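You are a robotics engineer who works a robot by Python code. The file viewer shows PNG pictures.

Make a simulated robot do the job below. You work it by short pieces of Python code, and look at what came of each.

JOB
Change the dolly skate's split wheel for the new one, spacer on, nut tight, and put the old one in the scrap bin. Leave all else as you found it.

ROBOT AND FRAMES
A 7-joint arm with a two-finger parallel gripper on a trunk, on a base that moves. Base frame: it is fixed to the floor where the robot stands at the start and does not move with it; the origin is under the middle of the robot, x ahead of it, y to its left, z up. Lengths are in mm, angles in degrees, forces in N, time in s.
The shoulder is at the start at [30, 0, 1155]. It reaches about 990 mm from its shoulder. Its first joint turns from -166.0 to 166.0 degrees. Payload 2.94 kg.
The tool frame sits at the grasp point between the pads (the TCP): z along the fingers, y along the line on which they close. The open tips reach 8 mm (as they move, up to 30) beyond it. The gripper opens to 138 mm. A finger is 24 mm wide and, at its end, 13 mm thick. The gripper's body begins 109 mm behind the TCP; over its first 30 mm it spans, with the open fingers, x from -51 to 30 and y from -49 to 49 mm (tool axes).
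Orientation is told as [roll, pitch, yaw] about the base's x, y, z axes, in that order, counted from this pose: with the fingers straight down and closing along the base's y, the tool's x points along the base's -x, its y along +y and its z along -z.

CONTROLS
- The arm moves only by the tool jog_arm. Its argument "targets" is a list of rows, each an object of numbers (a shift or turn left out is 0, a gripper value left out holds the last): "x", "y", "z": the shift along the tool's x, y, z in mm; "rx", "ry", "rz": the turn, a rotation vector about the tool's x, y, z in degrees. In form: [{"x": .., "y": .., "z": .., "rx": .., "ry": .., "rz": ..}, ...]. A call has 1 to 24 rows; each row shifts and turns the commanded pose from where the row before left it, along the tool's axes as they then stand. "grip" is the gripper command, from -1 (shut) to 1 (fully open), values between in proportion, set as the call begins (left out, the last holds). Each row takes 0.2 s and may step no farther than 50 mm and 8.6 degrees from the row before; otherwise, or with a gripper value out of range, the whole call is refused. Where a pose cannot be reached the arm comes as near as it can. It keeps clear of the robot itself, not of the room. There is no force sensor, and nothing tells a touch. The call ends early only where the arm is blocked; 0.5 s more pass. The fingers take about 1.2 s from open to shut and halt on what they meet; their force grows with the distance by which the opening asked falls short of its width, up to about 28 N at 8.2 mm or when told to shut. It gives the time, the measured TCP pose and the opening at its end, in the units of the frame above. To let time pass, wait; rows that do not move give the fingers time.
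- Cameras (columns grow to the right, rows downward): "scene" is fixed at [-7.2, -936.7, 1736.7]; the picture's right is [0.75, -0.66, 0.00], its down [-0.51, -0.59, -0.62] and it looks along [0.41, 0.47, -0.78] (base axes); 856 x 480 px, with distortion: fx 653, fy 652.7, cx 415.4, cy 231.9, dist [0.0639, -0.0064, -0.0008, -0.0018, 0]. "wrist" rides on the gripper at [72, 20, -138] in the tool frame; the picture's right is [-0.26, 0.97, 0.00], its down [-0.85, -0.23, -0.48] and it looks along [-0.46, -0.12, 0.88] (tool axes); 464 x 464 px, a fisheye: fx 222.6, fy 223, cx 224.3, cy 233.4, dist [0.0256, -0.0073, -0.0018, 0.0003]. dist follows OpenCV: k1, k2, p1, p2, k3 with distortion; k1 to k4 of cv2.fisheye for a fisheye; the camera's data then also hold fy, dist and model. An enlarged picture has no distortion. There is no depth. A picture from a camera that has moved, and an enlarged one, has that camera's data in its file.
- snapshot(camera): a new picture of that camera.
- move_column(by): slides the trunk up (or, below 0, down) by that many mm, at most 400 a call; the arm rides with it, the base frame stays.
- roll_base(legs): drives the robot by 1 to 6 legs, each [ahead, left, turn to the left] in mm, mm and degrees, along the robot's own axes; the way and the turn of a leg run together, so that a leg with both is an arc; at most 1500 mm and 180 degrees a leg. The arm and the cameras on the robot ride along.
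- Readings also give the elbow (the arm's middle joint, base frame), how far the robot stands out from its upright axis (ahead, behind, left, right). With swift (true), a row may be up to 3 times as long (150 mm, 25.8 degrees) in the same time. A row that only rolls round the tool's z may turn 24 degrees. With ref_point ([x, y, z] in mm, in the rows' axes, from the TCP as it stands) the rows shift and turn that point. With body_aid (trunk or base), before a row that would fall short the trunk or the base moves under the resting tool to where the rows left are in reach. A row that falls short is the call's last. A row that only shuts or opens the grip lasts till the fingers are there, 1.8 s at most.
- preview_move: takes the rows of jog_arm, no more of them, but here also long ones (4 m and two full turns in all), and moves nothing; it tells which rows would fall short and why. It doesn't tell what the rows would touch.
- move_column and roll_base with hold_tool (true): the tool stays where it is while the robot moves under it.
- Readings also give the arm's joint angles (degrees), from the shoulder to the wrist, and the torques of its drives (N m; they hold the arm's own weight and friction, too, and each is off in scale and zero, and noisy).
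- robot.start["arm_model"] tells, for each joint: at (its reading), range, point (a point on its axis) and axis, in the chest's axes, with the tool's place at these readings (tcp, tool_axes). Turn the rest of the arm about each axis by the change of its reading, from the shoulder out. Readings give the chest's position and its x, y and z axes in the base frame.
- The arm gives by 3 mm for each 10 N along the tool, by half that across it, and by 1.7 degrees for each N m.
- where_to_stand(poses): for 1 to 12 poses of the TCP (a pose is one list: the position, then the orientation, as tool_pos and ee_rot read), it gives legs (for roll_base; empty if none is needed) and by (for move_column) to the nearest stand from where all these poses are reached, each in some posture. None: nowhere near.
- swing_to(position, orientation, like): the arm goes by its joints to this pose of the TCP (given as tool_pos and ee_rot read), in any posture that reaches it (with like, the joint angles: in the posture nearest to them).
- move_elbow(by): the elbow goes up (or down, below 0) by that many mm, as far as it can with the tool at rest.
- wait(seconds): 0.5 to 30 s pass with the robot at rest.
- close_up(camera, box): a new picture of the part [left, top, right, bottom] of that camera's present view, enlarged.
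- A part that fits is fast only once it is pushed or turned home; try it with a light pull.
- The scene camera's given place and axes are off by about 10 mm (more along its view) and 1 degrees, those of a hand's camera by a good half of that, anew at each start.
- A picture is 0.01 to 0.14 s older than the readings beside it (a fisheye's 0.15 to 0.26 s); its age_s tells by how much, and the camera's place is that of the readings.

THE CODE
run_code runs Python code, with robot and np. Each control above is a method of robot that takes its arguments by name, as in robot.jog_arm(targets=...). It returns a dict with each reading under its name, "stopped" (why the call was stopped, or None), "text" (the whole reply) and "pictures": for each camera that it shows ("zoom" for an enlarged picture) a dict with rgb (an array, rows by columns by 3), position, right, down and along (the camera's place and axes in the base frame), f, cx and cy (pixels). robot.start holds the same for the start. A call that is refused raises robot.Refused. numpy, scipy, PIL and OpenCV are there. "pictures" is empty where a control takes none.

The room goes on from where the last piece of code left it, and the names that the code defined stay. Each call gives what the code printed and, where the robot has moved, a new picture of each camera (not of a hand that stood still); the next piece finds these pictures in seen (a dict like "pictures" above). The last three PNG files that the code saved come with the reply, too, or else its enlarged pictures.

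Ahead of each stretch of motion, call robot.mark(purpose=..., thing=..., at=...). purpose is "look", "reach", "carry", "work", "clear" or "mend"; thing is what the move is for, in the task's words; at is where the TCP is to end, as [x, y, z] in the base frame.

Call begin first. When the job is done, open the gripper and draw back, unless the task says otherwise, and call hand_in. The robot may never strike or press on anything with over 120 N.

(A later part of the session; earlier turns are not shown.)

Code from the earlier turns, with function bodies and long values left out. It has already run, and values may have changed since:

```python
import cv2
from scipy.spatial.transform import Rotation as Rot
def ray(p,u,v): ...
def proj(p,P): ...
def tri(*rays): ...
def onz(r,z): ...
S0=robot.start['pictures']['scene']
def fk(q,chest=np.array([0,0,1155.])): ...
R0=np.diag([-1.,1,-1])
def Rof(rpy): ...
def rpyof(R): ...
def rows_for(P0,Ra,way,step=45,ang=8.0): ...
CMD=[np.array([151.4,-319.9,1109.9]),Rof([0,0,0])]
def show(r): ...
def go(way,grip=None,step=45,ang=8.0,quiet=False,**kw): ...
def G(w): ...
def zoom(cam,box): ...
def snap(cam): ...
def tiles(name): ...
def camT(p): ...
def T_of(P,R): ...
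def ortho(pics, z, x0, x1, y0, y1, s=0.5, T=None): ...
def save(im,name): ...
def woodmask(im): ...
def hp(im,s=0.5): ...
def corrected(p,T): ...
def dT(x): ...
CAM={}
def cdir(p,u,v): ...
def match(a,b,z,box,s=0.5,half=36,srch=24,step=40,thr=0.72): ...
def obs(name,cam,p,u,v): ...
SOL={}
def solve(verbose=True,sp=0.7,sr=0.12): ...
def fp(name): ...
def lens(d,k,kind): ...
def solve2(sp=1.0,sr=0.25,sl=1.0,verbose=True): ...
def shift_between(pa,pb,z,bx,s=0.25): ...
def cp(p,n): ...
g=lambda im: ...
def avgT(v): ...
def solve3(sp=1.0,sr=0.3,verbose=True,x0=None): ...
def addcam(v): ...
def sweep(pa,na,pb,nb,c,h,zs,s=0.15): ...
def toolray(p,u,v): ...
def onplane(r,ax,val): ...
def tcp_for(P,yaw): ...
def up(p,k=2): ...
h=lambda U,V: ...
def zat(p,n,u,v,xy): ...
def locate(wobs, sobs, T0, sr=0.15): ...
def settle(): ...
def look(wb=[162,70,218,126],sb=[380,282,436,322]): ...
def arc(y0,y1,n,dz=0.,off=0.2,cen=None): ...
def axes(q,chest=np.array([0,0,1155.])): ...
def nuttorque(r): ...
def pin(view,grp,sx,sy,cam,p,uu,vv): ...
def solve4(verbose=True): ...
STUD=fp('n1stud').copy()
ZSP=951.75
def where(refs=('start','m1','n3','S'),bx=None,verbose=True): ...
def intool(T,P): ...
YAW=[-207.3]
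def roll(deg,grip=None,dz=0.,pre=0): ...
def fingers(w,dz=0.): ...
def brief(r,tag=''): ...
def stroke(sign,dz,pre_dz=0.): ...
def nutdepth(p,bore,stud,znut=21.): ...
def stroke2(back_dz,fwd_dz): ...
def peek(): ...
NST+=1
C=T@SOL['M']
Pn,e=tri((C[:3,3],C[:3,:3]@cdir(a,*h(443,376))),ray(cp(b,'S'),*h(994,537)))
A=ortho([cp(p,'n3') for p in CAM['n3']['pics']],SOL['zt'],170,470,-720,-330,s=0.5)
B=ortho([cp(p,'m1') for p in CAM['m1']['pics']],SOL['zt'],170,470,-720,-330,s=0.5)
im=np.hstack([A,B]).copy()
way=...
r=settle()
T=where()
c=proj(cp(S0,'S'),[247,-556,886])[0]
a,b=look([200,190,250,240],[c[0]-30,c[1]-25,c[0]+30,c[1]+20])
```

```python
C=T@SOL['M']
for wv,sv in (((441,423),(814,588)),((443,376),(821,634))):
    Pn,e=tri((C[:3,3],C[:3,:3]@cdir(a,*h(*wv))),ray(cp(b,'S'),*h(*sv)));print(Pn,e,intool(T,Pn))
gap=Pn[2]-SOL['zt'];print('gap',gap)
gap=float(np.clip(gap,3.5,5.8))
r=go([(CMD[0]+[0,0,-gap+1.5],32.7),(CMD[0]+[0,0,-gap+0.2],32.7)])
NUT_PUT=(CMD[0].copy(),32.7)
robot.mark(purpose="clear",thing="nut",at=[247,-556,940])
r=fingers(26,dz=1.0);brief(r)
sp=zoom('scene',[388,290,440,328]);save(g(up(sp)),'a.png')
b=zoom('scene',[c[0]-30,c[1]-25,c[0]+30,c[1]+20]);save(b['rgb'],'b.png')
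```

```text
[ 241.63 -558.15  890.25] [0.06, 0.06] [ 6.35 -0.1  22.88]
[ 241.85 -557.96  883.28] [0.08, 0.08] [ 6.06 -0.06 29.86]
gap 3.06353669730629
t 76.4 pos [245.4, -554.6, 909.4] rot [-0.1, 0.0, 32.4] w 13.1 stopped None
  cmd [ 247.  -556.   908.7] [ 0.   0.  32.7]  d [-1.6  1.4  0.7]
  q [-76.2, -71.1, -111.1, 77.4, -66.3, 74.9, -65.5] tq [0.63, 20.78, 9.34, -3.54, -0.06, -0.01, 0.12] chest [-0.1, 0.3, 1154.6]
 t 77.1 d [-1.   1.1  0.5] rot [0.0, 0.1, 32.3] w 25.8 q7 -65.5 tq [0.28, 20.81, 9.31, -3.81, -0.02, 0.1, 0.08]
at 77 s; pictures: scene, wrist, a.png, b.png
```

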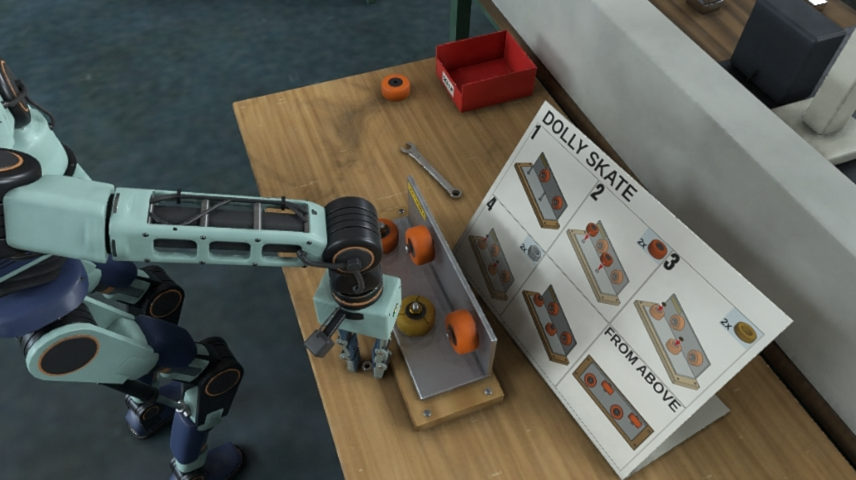

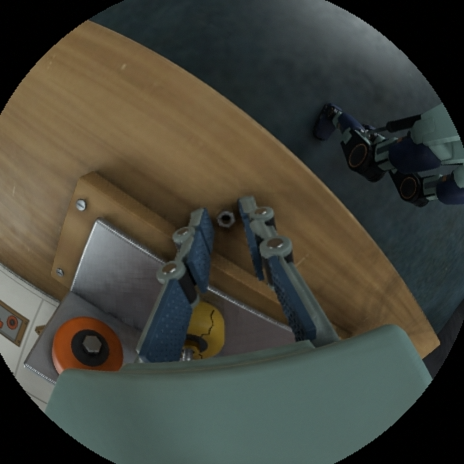

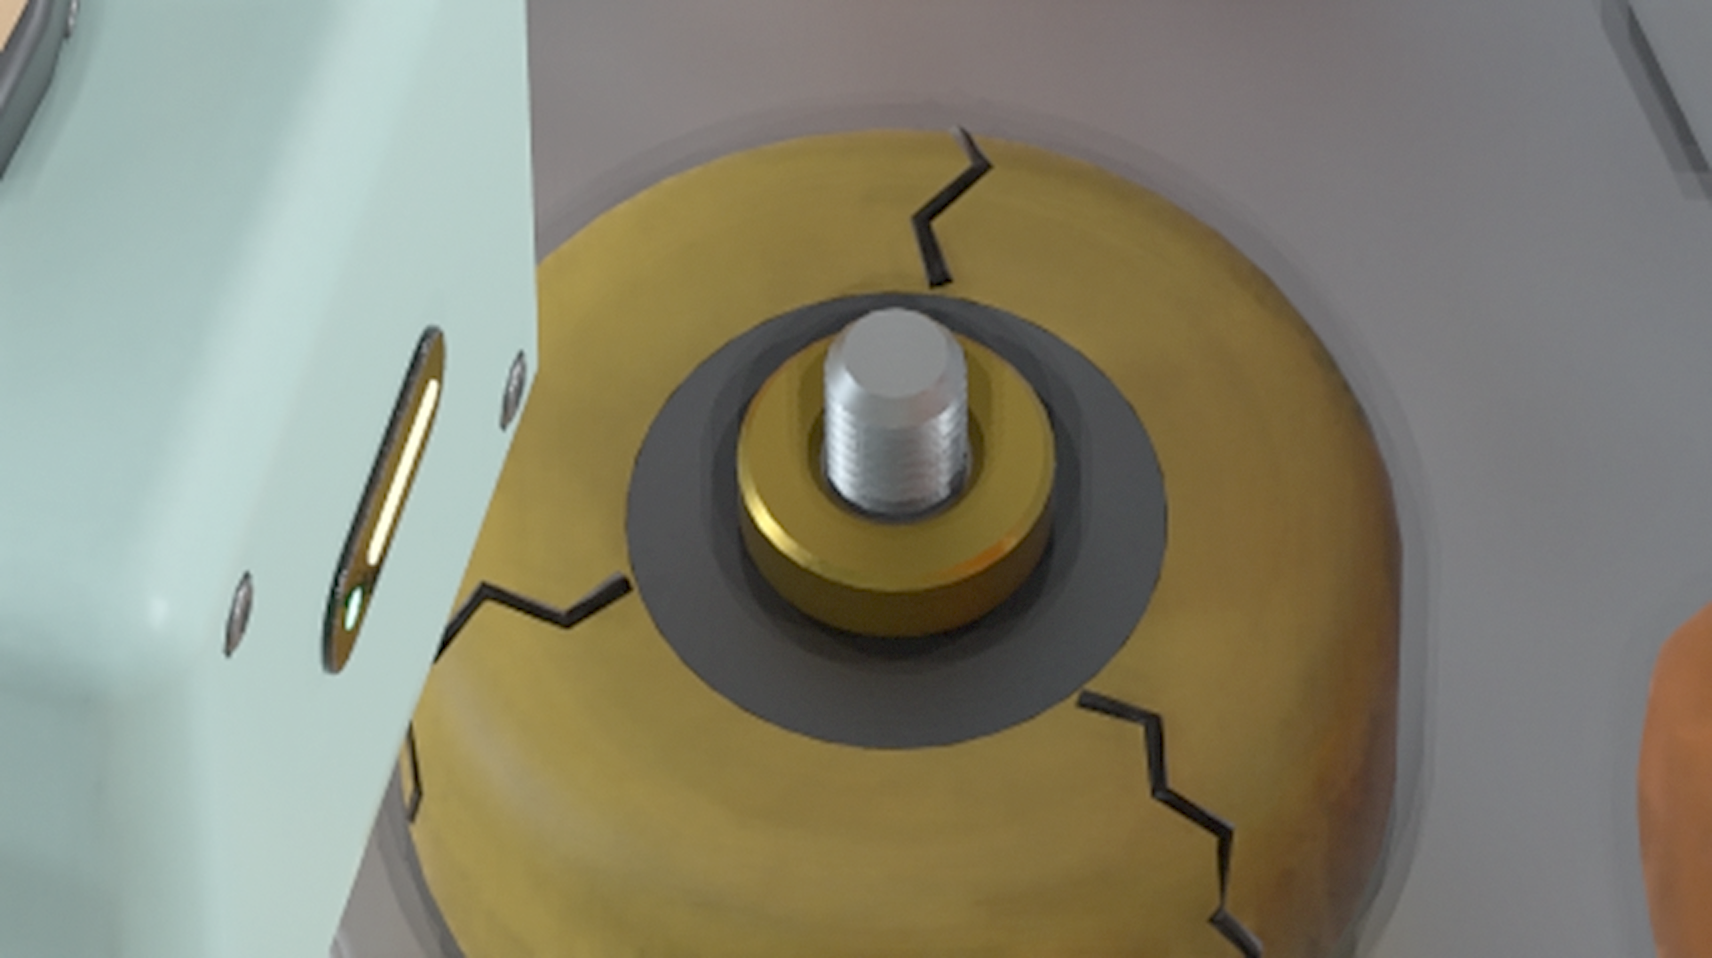

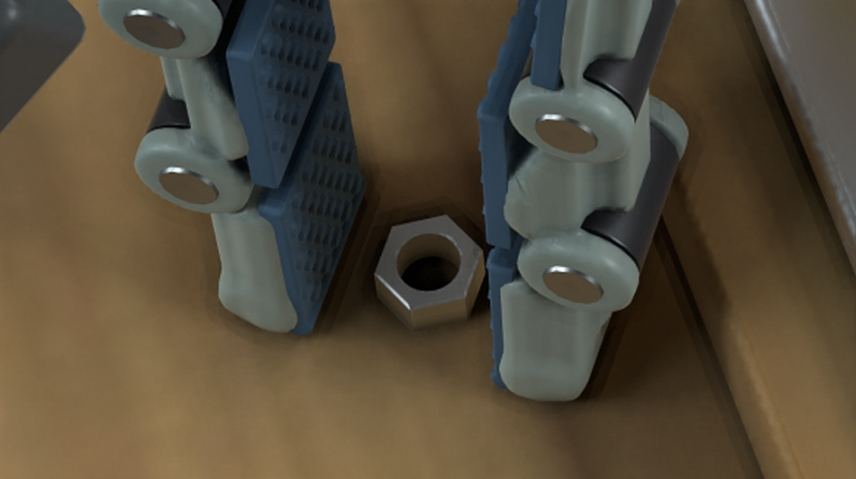

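```python
robot.mark(purpose="reach",thing="spacer",at=[338,-561,975])
way=[([247,-556,940],30),([256,-556,985],18),([295,-559,1008],0),([332,-561,1004],-16),([338.2,-561.3,990],-20.2),([338.2,-561.3,976.5],-20.2)]
r=go(way,quiet=True);YAW[0]=-20.2
r=settle();show(r)
T=where();print('spacer top',intool(T,[STUD[0],STUD[1],ZSP]))
a,b=look([195,185,255,245],[380,275,445,330]);save(b['rgb'],'b.png')
```

```text
t 80.0 pos [337.7, -561.0, 975.5] rot [0.1, 0.1, -20.1] w 25.8 stopped None
  cmd [ 338.2 -561.3  976.5] [  0.    0.  -20.2]  d [-0.5  0.3 -1. ]
  q [-91.5, -66.7, -115.4, 61.0, -57.0, 81.3, -15.4] tq [0.34, 22.68, 7.79, -4.78, 0.01, 0.1, 0.09] chest [-0.1, 0.3, 1154.6]
where 132 [ 337.86 -560.19  975.71] [  0.14   0.31 -20.09] minus cmd [-0.34  1.11 -0.79] med 0.07
spacer top [ 0.34 -0.13 23.97]
at 80 s; pictures: scene, wrist, a.png, b.png
```

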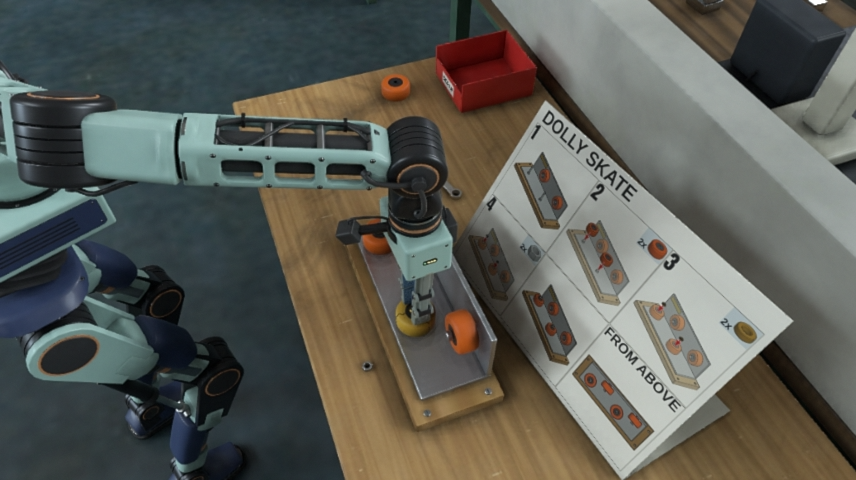

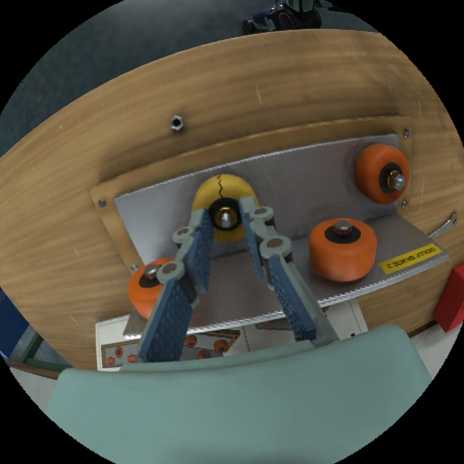

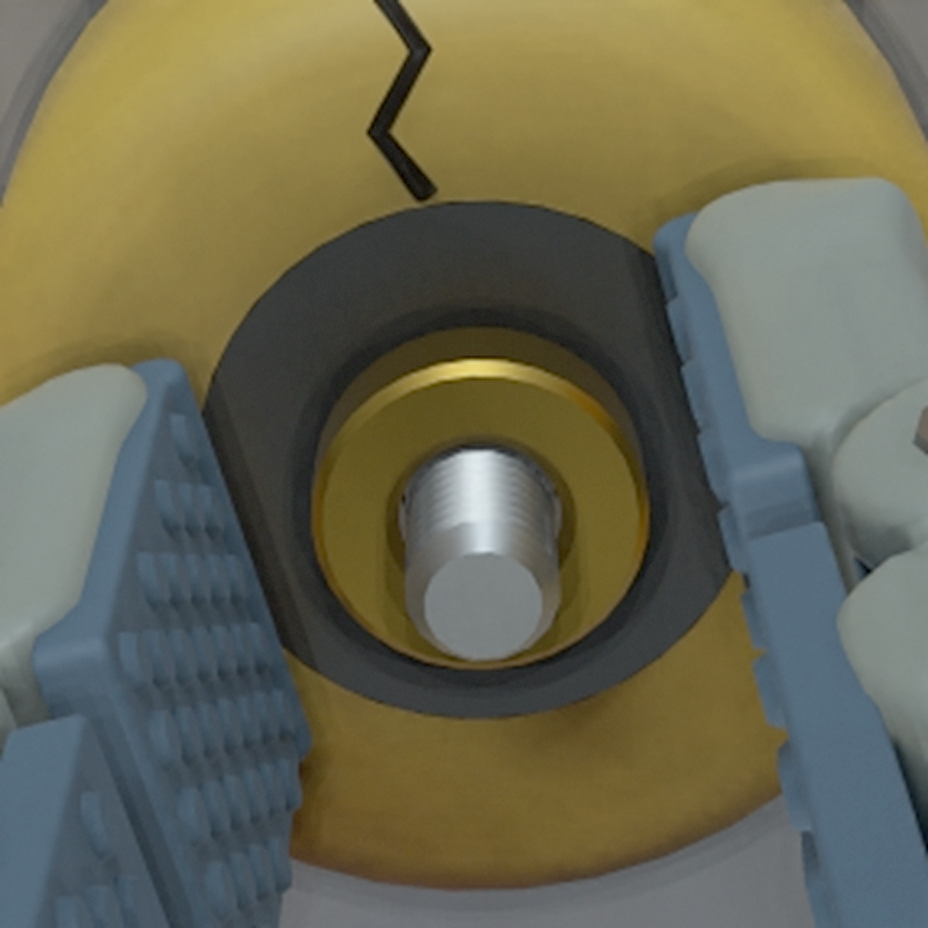

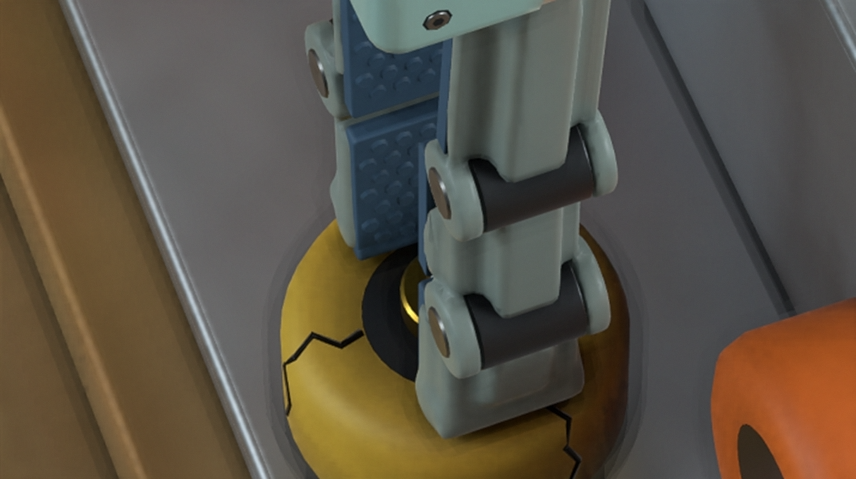

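```python
r=fingers(10,dz=-1.0);brief(r,'closed')
SPC_PICK=CMD[0].copy()
if 16.5<r['grip_width']<19.5:
    robot.mark(purpose="carry",thing="spacer",at=[265,-507,909])
    P=CMD[0].copy()
    r=go([(P+[0,0,4],-20.2),(P+[0,0,11],-20.2),(P+[0,0,24],-20.2)],quiet=True);brief(r,'lifted')
    a=zoom('wrist',[195,185,255,245])
    if r['grip_width']>16.5 and not r['stopped']:
        r=go([([315,-545,1006],-20.2),([280,-518,992],-20.2),([266,-508,955],-20.2),([265,-507,925],-20.2),([265,-507,913],-20.2)],quiet=True)
        r=settle();show(r);T=where();print(T[2,3]-SOL['zt'])
        c=proj(cp(S0,'S'),[265,-507,886])[0]
        a2,b=look([195,185,255,245],[c[0]-30,c[1]-25,c[0]+30,c[1]+20])
        save(g(np.hstack([up(a),up(a2)])),'a.png');save(b['rgb'],'b.png')
```

```text
closed t 81.0 d [-0.5  0.3 -0.1] rot [0.0, 0.0, -20.5] w 17.7 q7 -14.9 tq [0.35, 21.14, 7.17, -4.39, 0.04, 0.16, 0.09]
lifted t 82.1 d [0.2 0.2 1.4] rot [0.0, 0.0, -20.5] w 17.7 q7 -15.6 tq [-0.09, 22.0, 7.43, -5.33, 0.0, 0.19, 0.06]
t 84.2 pos [265.3, -507.5, 912.8] rot [0.1, -0.1, -20.6] w 17.7 stopped None
  cmd [ 265. -507.  913.] [  0.    0.  -20.2]  d [ 0.3 -0.5 -0.2]
  q [-77.3, -63.2, -117.0, 87.4, -59.4, 67.4, -7.6] tq [0.19, 19.44, 8.87, -4.78, 0.02, 0.11, 0.09] chest [-0.4, -0.2, 1154.1]
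where 173 [ 265.37 -507.43  913.33] [  0.12   0.03 -20.54] minus cmd [ 0.37 -0.43  0.33] med 0.07
33.1124575699838
at 84 s; pictures: scene, wrist, a.png, b.png
```

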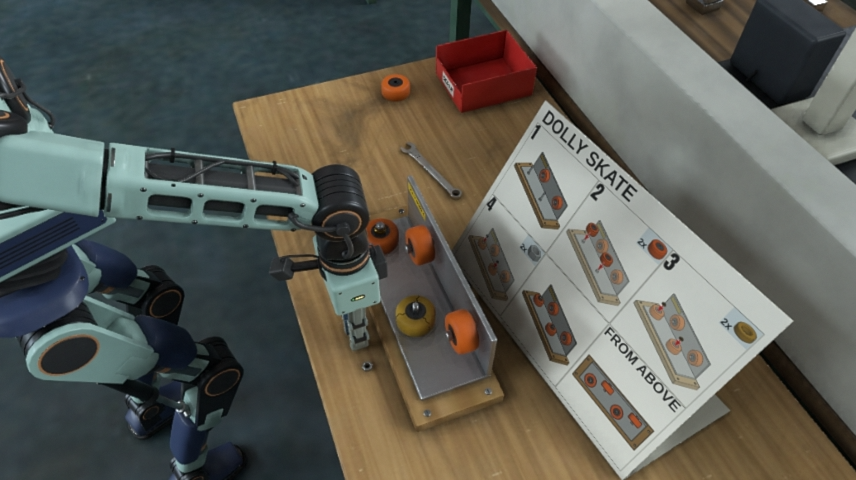

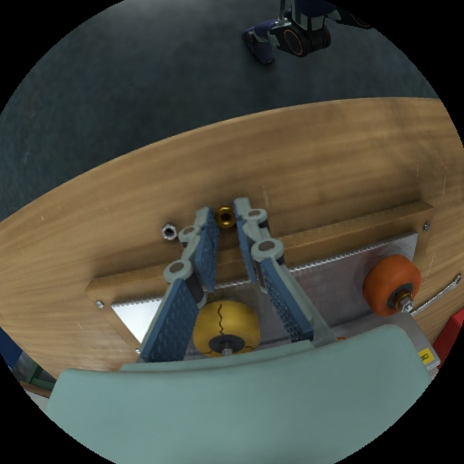

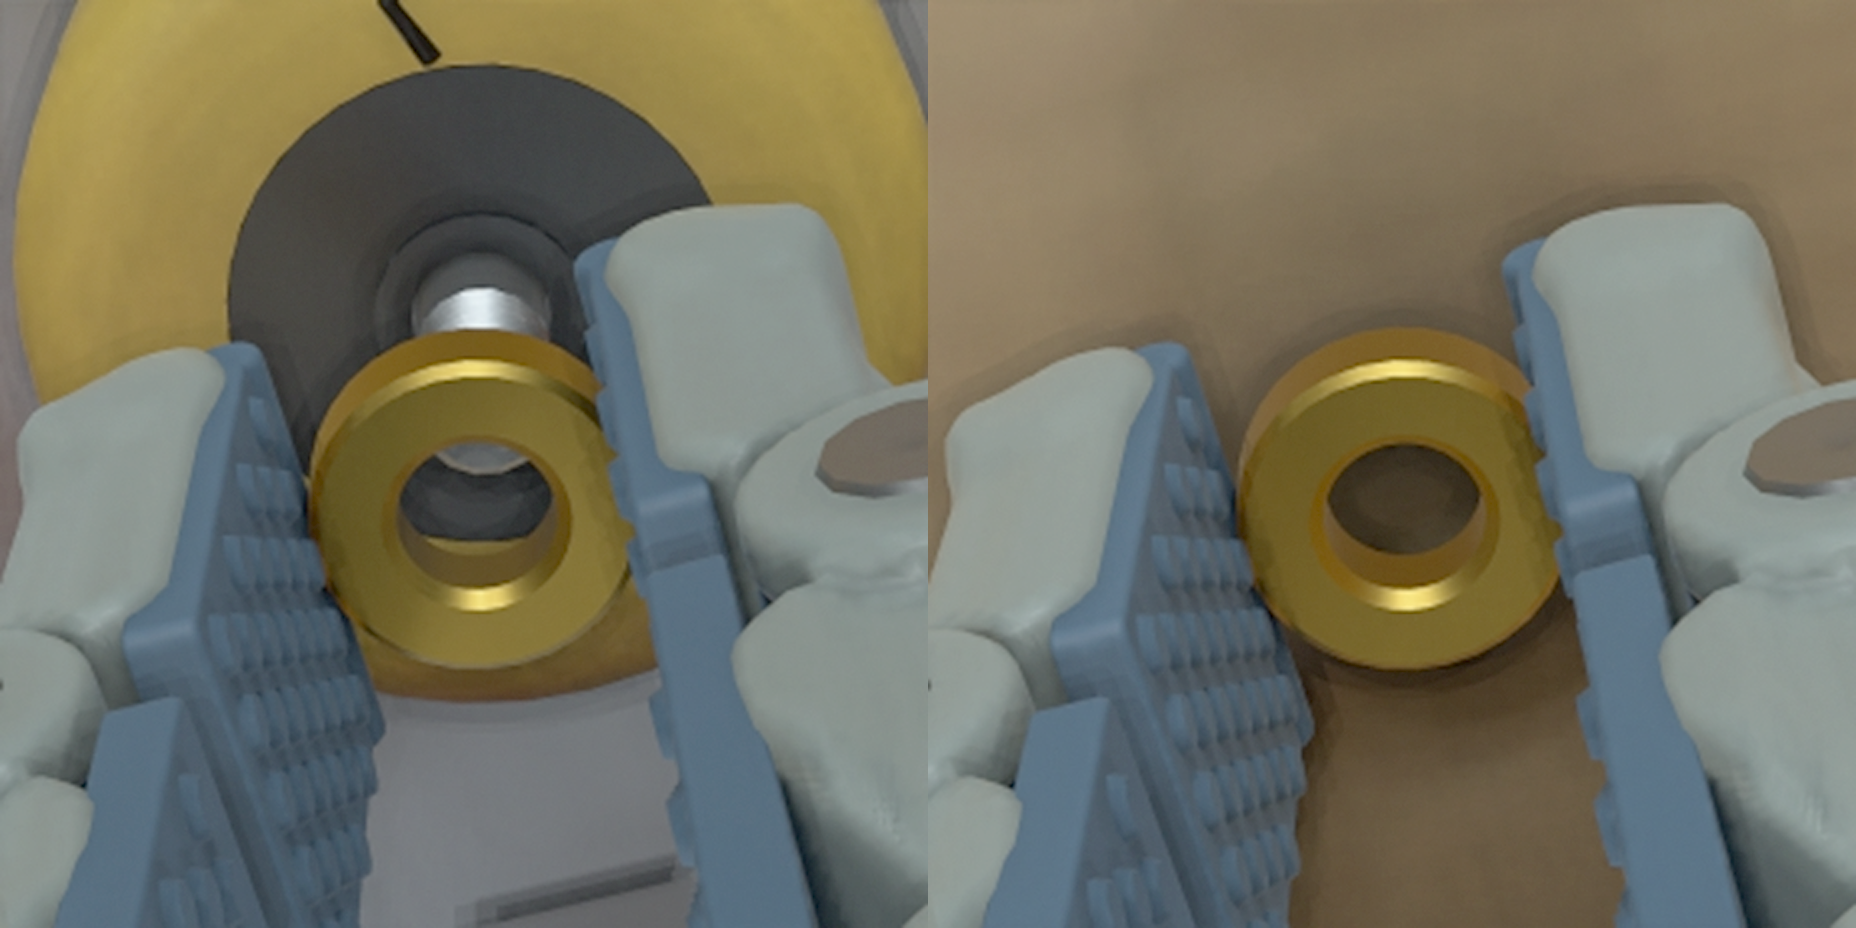

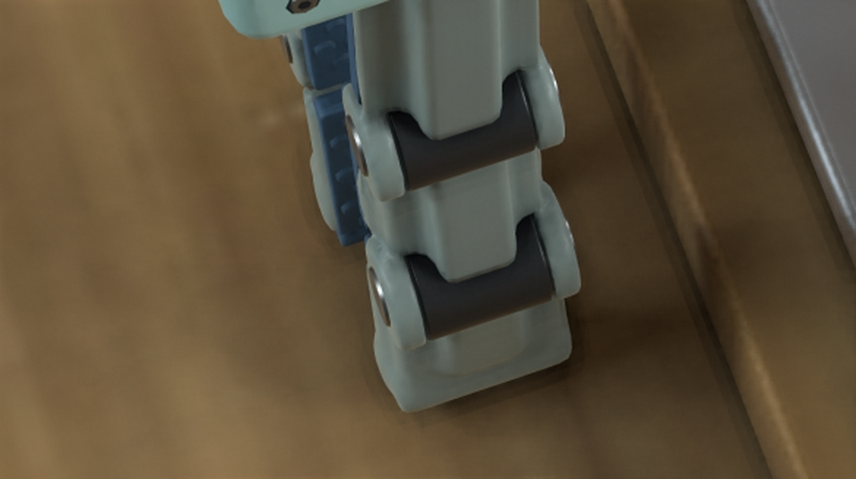

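```python
r=go([(CMD[0]+[0,0,-2],-20.2),(CMD[0]+[0,0,-3.3],-20.2)])
SPC_PUT=CMD[0].copy()
robot.mark(purpose="clear",thing="spacer",at=[265,-507,940])
r=fingers(29,dz=1.0);brief(r)
e_=np.array([0.345,0.939,0]);n_=np.array([0.939,-0.345,0])
def r2(cam,col,row):
    o=CAM[cam]['T'][:3,3];P=np.array([500-row*0.5,-300-col*0.5,903.8]);d=P-o;return o,d/np.linalg.norm(d)
for nm,a_,b_ in (('right bolt',(730,313),(605,277)),('left bolt',(315,150),(280,150)),('plate corner',(714,473),(703,465))):
    P,e=tri(r2('n1',*a_),r2('S',*b_));print(nm,P,e,'e,n',(P-STUD)@e_,(P-STUD)@n_)
print('flange top',(np.array([470,-393,1008])-STUD)@n_)
# bin
for nm,uv,z in (('frontR bottom',(462,112),880),('backR bottom',(532,96),880)): print(nm,onz(ray(cp(S0,'S'),*uv),z))
bz=zoom('scene',[425,22,545,120]);save(up(bz),'a.png')
b=zoom('wrist',[195,185,255,245]);save(b['rgb'],'b.png')
```

```text
t 84.8 pos [265.3, -507.8, 910.8] rot [0.1, -0.1, -20.6] w 17.7 stopped None
  cmd [ 265.  -507.   909.7] [  0.    0.  -20.2]  d [ 0.3 -0.8  1.1]
  q [-77.4, -63.4, -117.2, 87.4, -59.5, 67.2, -7.5] tq [0.31, 18.96, 8.65, -4.33, -0.05, 0.0, 0.1] chest [-0.4, -0.2, 1154.1]
 t 85.4 d [ 0.  -0.1  1.1] rot [0.1, -0.1, -20.6] w 28.9 q7 -7.4 tq [-0.2, 18.74, 8.59, -4.8, 0.06, 0.18, 0.06]
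right bolt [ 328.5  -632.33  976.65] [1.19, 1.19] e,n -70.89424681219685 16.5646659359641
left bolt [ 386.41 -484.66  976.54] [1.22, 1.22] e,n 87.7457339484232 19.99302149196914
plate corner [ 264.64 -654.    911.44] [0.44, 0.44] e,n -113.27799101182785 -35.926671575402395
flange top 66.86528959815057
frontR bottom [ 748.65 -238.4   880.  ]
backR bottom [ 889.83 -298.87  880.  ]
at 85 s; pictures: scene, wrist, a.png, b.png
```

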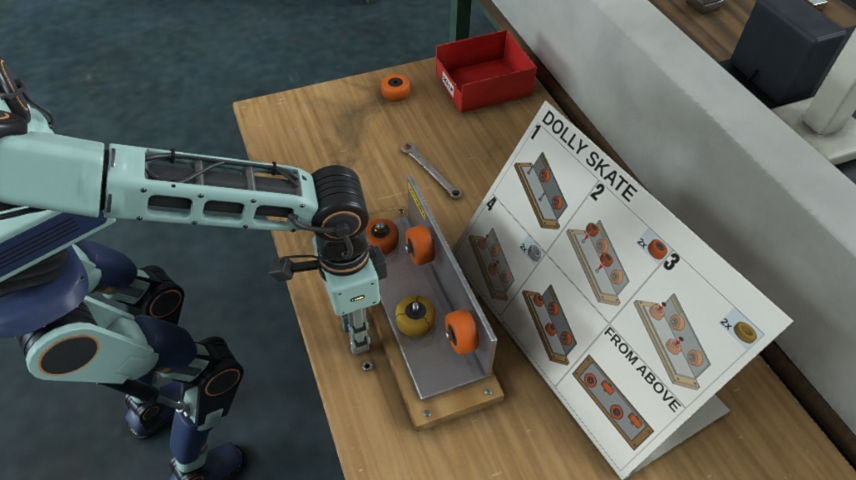

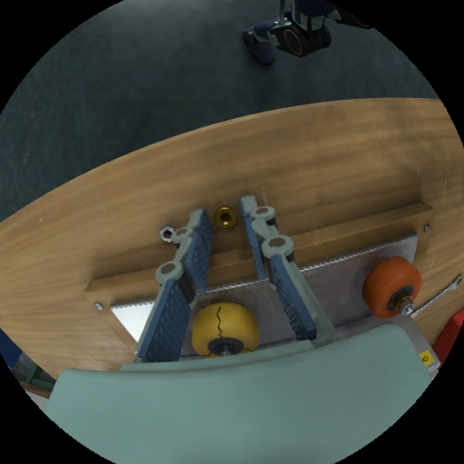

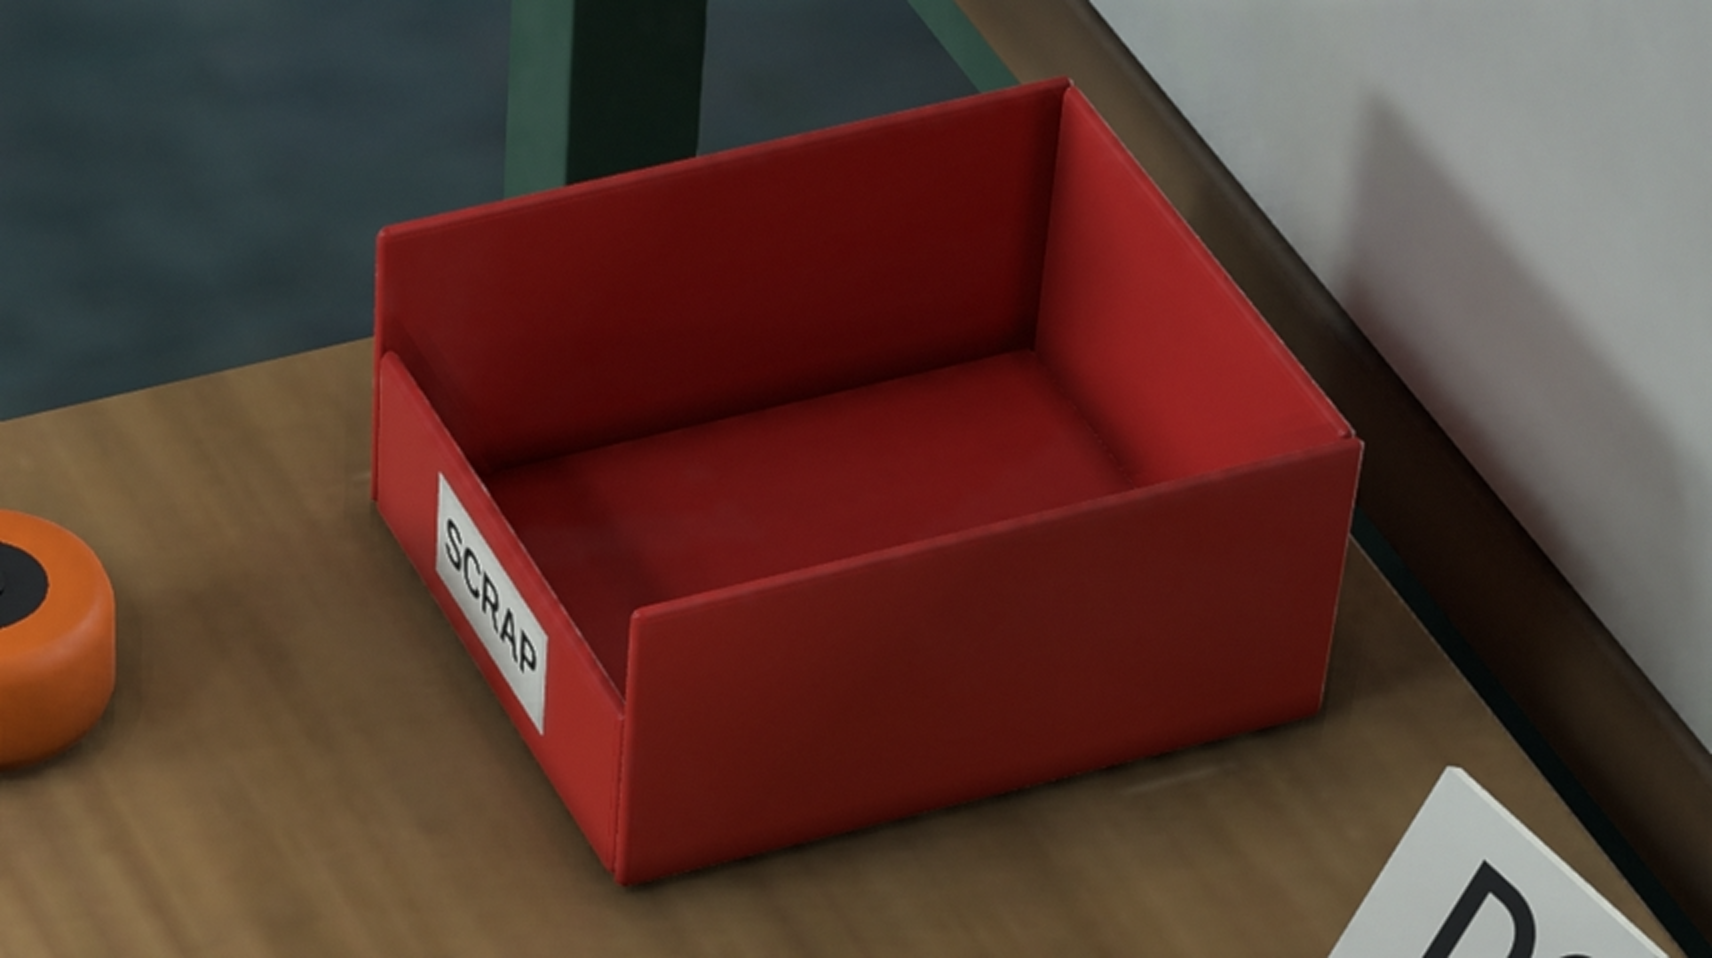

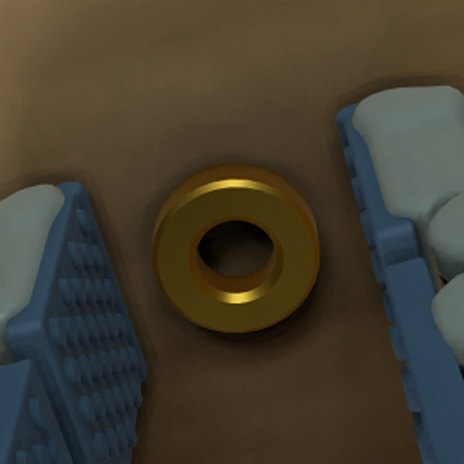

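```python
Sz=cp(bz,'S');zt=SOL['zt']
FR=onz(ray(Sz,*h(625,885)),zt);BRb=onz(ray(Sz,*h(1320,710)),zt);FL=onz(ray(Sz,*h(375,503)),zt)
zh=zat(bz,'S',*h(636,612),FR);print(FR,BRb,FL,'h',zh-zt,zat(bz,'S',*h(1362,440),BRb)-zt,zat(bz,'S',*h(380,232),FL)-zt,'front h',zat(bz,'S',*h(620,712),FR)-zt)
tops=[onz(ray(Sz,*h(*uv)),zh) for uv in ((636,612),(1362,440),(1068,79),(380,232))];print(tops)
print('len',np.linalg.norm(tops[1]-tops[0]),'wid',np.linalg.norm(tops[3]-tops[0]),np.linalg.norm(tops[2]-tops[1]))
bl=(tops[1]-tops[0]+tops[2]-tops[3]);bl/=np.linalg.norm(bl);print('dir',np.degrees(np.arctan2(bl[1],bl[0])))
BC=np.mean(tops,0);print(BC)
NW=fp('newwheel');print(NW)
def Rt(yaw,tilt): return Rot.from_euler('z',yaw,degrees=True).as_matrix()@Rot.from_euler('y',-tilt,degrees=True).as_matrix()@R0
print(Rt(-23,30)[:,2])
by=np.degrees(np.arctan2(bl[1],bl[0]))
for tilt in (15,20,25,30):
  for back in (0,20):
    Rb=Rt(by,tilt);wc=np.array([BC[0],BC[1],zt+3+14*np.cos(np.radians(tilt))+27*np.sin(np.radians(tilt))])-back*bl
    P=wc-Rb@np.array([0,0,19.])
    way=[([338,-561,1060],Rof([0,0,-25])),([560,-300,1070],Rof([0,0,-23])),(P+[0,0,110]-30*bl,Rb),(P,Rb)]
    print(tilt,back,P,robot.preview_move(targets=rows_for(CMD[0],CMD[1],way,step=1000,ang=100))['text'][:150])
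way=[([338,-561,1060],Rof([0,0,-25])),([NW[0],NW[1],1000],Rof([0,0,-23])),([NW[0],NW[1],914],Rof([0,0,-23]))]
print(robot.preview_move(targets=rows_for(CMD[0],CMD[1],way,step=1000,ang=100))['text'])
```

```text
[ 746.14 -239.5   880.21] [ 893.05 -296.47  880.21] [ 794.54 -112.67  880.21] h 68.27755286467948 67.61161593748591 68.25115287907897 front h 43.765982090556804
[array([ 745.29, -238.6 ,  948.49]), array([ 891.99, -296.61,  948.49]), array([ 940.93, -170.12,  948.49]), array([ 794.29, -112.49,  948.49])]
len 157.74952092685143 wid 135.29762057995862 135.61989649644454
dir -21.515296131121865
[ 843.13 -204.46  948.49]
[ 687.88 -105.04  909.51]
[ 0.46 -0.2  -0.87]
15 0 [ 838.55 -202.65  922.08] would fall short: row 3, 4 (row 3: the arm is stretched; short by 77.0 mm and 5.0 degrees; no clear posture reaches the last pose from here; it does w
15 20 [ 819.95 -195.32  922.08] would fall short: row 3, 4 (row 3: the arm is stretched; short by 40.0 mm and 2.0 degrees; no clear posture reaches the last pose from here; it does w
20 0 [ 837.08 -202.07  923.46] would fall short: row 3, 4 (row 3: the arm is stretched; short by 31.0 mm and 2.0 degrees; no clear posture reaches the last pose from here; it does w
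20 20 [ 818.48 -194.74  923.46] would fall short: row 4 (row 4: joint 1, 2 at its end (1 is at the shoulder); short by 29.0 mm and 0.0 degrees; no clear posture reaches the last pose
25 0 [ 835.66 -201.51  924.53] would fall short: row 4 (row 4: joint 1, 2 at its end (1 is at the shoulder); short by 17.0 mm and 0.0 degrees; no clear posture reaches the last pose
25 20 [ 817.05 -194.18  924.53] every row is in reach
30 0 [ 834.29 -200.97  925.29] every row is in reach
30 20 [ 815.68 -193.64  925.29] every row is in reach
every row is in reach
at 85 s; pictures: scene, wrist
```

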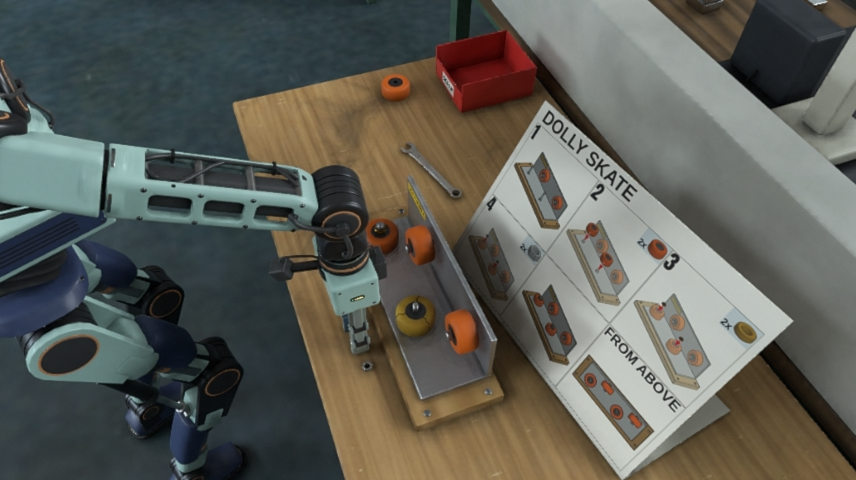

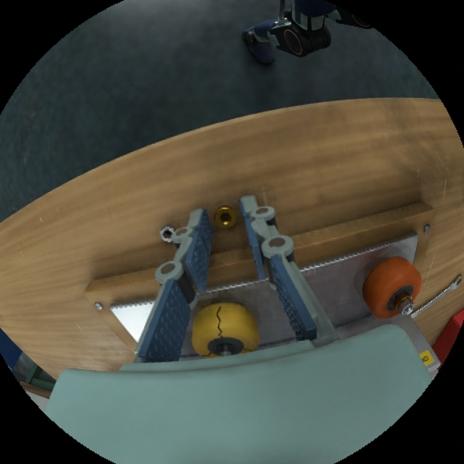

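```python
r=go([([265,-507,945],-20.2)],quiet=True)
robot.mark(purpose="reach",thing="split wheel",at=[338,-561,951])
way=[([272,-513,985],-21),([305,-538,1006],-23),([334,-558,1003],-25),([338,-561,985],-25),([338,-561,951],-25)]
r=go(way,grip=G(72),quiet=True);YAW[0]=-25
r=settle();show(r)
T=where();print('stud',intool(T,STUD),'wheel mid',intool(T,[STUD[0],STUD[1],930.6]))
a=zoom('wrist',[150,150,300,300]);b=zoom('scene',[360,260,490,360])
save(g(up(a)),'a.png');save(b['rgb'],'b.png')
```

```text
t 88.2 pos [339.8, -561.6, 950.9] rot [-0.1, 0.0, -24.9] w 71.8 stopped None
  cmd [ 338. -561.  951.] [  0.   0. -25.]  d [ 1.8 -0.6 -0.1]
  q [-92.1, -68.0, -117.5, 61.8, -57.2, 78.5, -10.0] tq [0.37, 22.83, 7.92, -4.79, 0.02, 0.07, 0.08] chest [-0.4, -0.2, 1154.1]
where 119 [ 339.76 -560.75  951.62] [ -0.14   0.13 -25.04] minus cmd [1.76 0.25 0.62] med 0.07
stud [  2.44  -0.44 -10.29] wheel mid [ 2.37 -0.36 21.03]
at 88 s; pictures: scene, wrist, a.png, b.png
```

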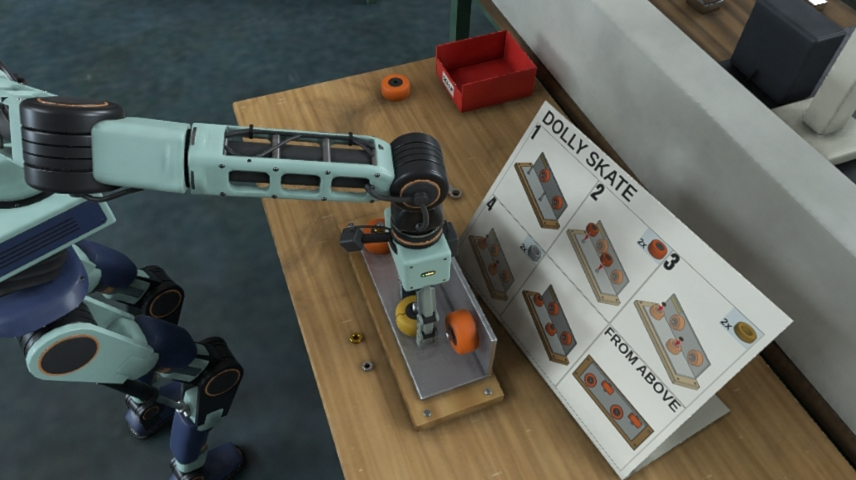

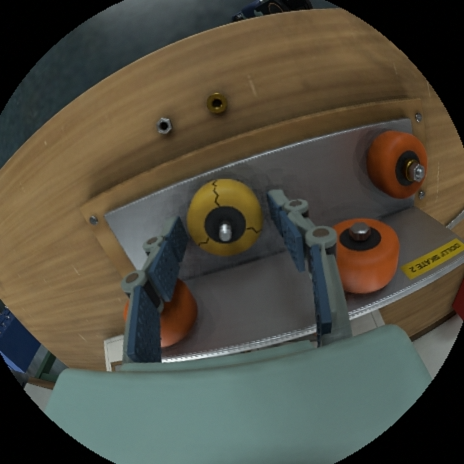

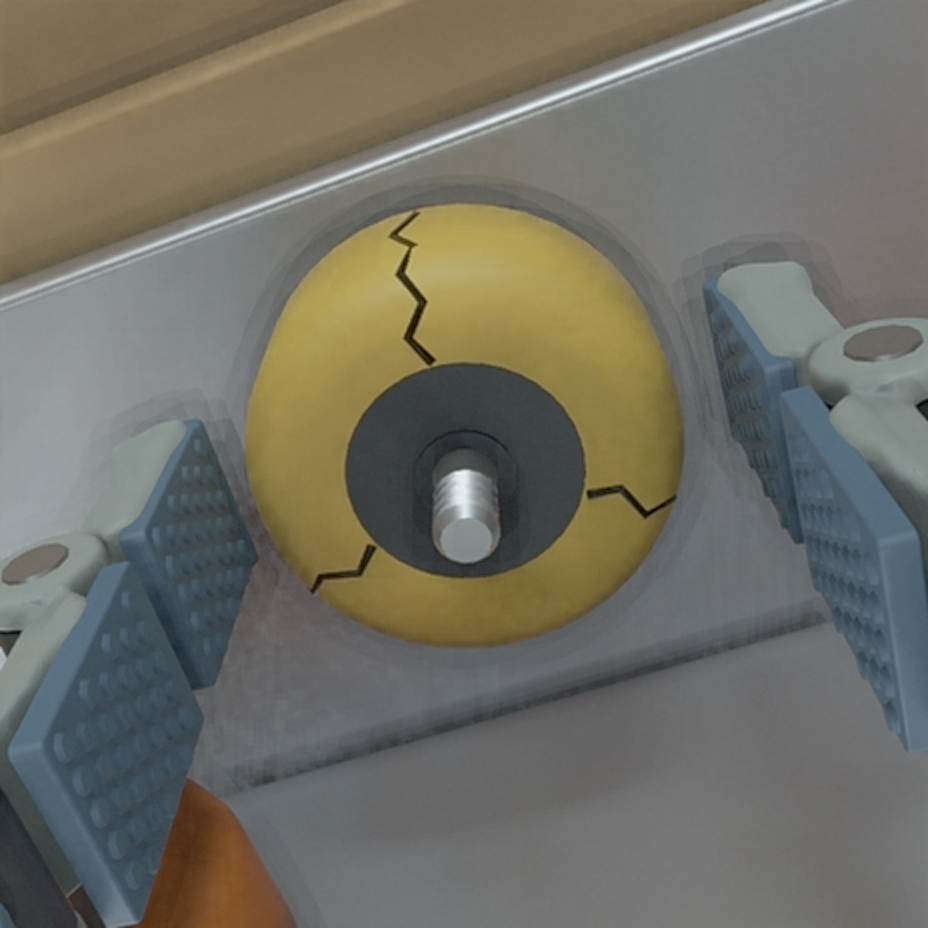

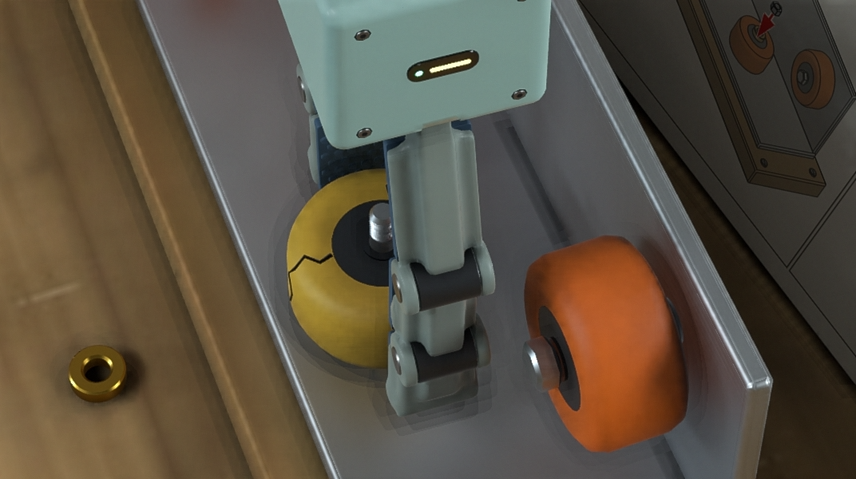

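```python
P=CMD[0]+[-1.0,0.2,-1.0]
r=go([(P,-25),(P,-25),(P,-25)],grip=G(46),quiet=True);brief(r,'closed')
WH_PICK=P.copy()
if 53<r['grip_width']<61:
    robot.mark(purpose="carry",thing="split wheel",at=[817,-194,926])
    r=go([(P+[0,0,z],-25) for z in (5,14,26,40,58)],quiet=True);brief(r,'lifted')
a=zoom('wrist',[150,150,300,300]);b=zoom('scene',[360,240,490,350])
save(g(a['rgb']),'a.png');save(b['rgb'],'b.png')
```

```text
closed t 88.8 d [ 0.1 -0.8  0.2] rot [-0.1, 0.0, -24.9] w 57.7 q7 -10.0 tq [0.88, 22.81, 7.57, -5.68, -0.35, 0.01, 0.1]
lifted t 90.3 d [1.3 0.6 1. ] rot [-0.1, 0.0, -24.9] w 57.7 q7 -11.5 tq [-0.15, 22.37, 7.59, -5.58, -0.09, 0.14, 0.11]
at 90 s; pictures: scene, wrist, a.png, b.png
```

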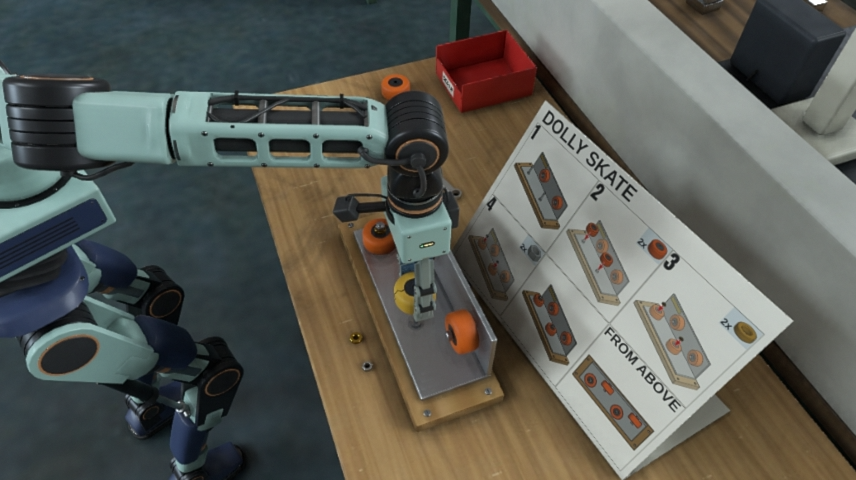

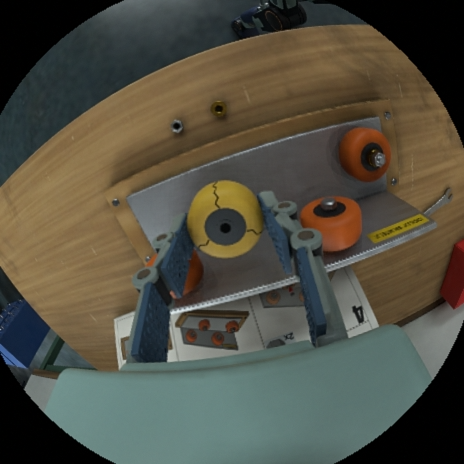

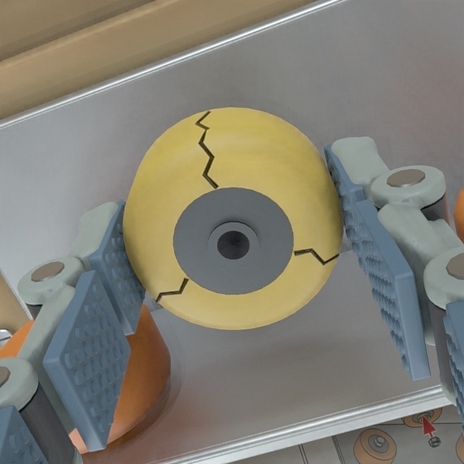

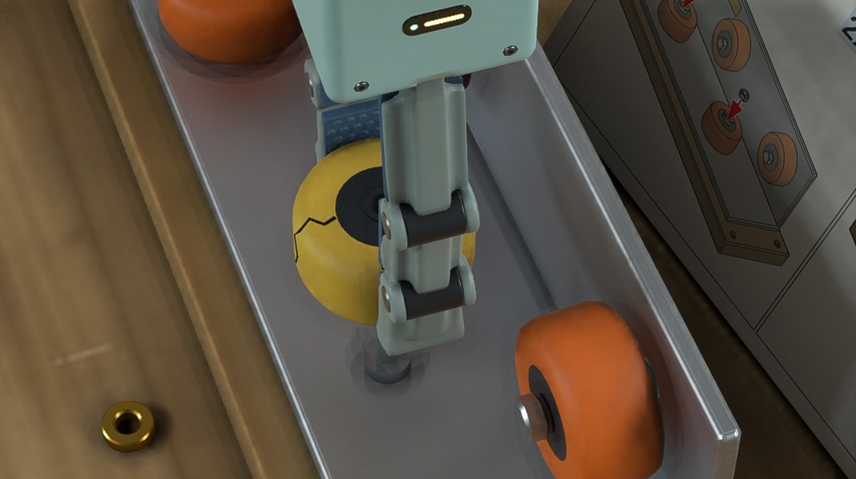

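```python
Rb=Rt(by,28)
wc=np.array([BC[0],BC[1],zt+3+14*np.cos(np.radians(28))+26*np.sin(np.radians(28))])-16*bl
PB=wc-Rb@np.array([0,0,20.]);print(PB)
way=[([345,-550,1050],Rt(-25,0)),([385,-495,1078],Rt(-25,1)),([540,-330,1078],Rt(-23,8)),([690,-215,1050],Rt(-22,20)),([775,-183,1015],Rb),(PB+[0,0,55]-12*bl,Rb)]
print(robot.preview_move(targets=rows_for(CMD[0],CMD[1],way+[(PB,Rb)],step=48))['text'])
r=go(way,step=48)
a=zoom('wrist',[110,110,340,340]);b=zoom('scene',[400,0,560,125])
save(g(up(a)),'a.png');save(b['rgb'],'b.png')
```

```text
[ 819.51 -195.14  925.44]
every row is in reach
t 94.2 pos [811.0, -191.3, 981.1] rot [-0.1, -27.8, -22.0] w 57.7 stopped None
  cmd [ 808.34 -190.74  980.44] [  0.   -28.   -21.52]  d [ 2.66 -0.56  0.66]
  q [-148.5, -72.1, -120.7, 45.5, -70.8, 58.5, 33.8] tq [0.42, 26.13, 6.53, -5.79, -0.5, -0.83, 0.12] chest [-0.4, -0.3, 1154.1]
at 94 s; pictures: scene, wrist, a.png, b.png
```

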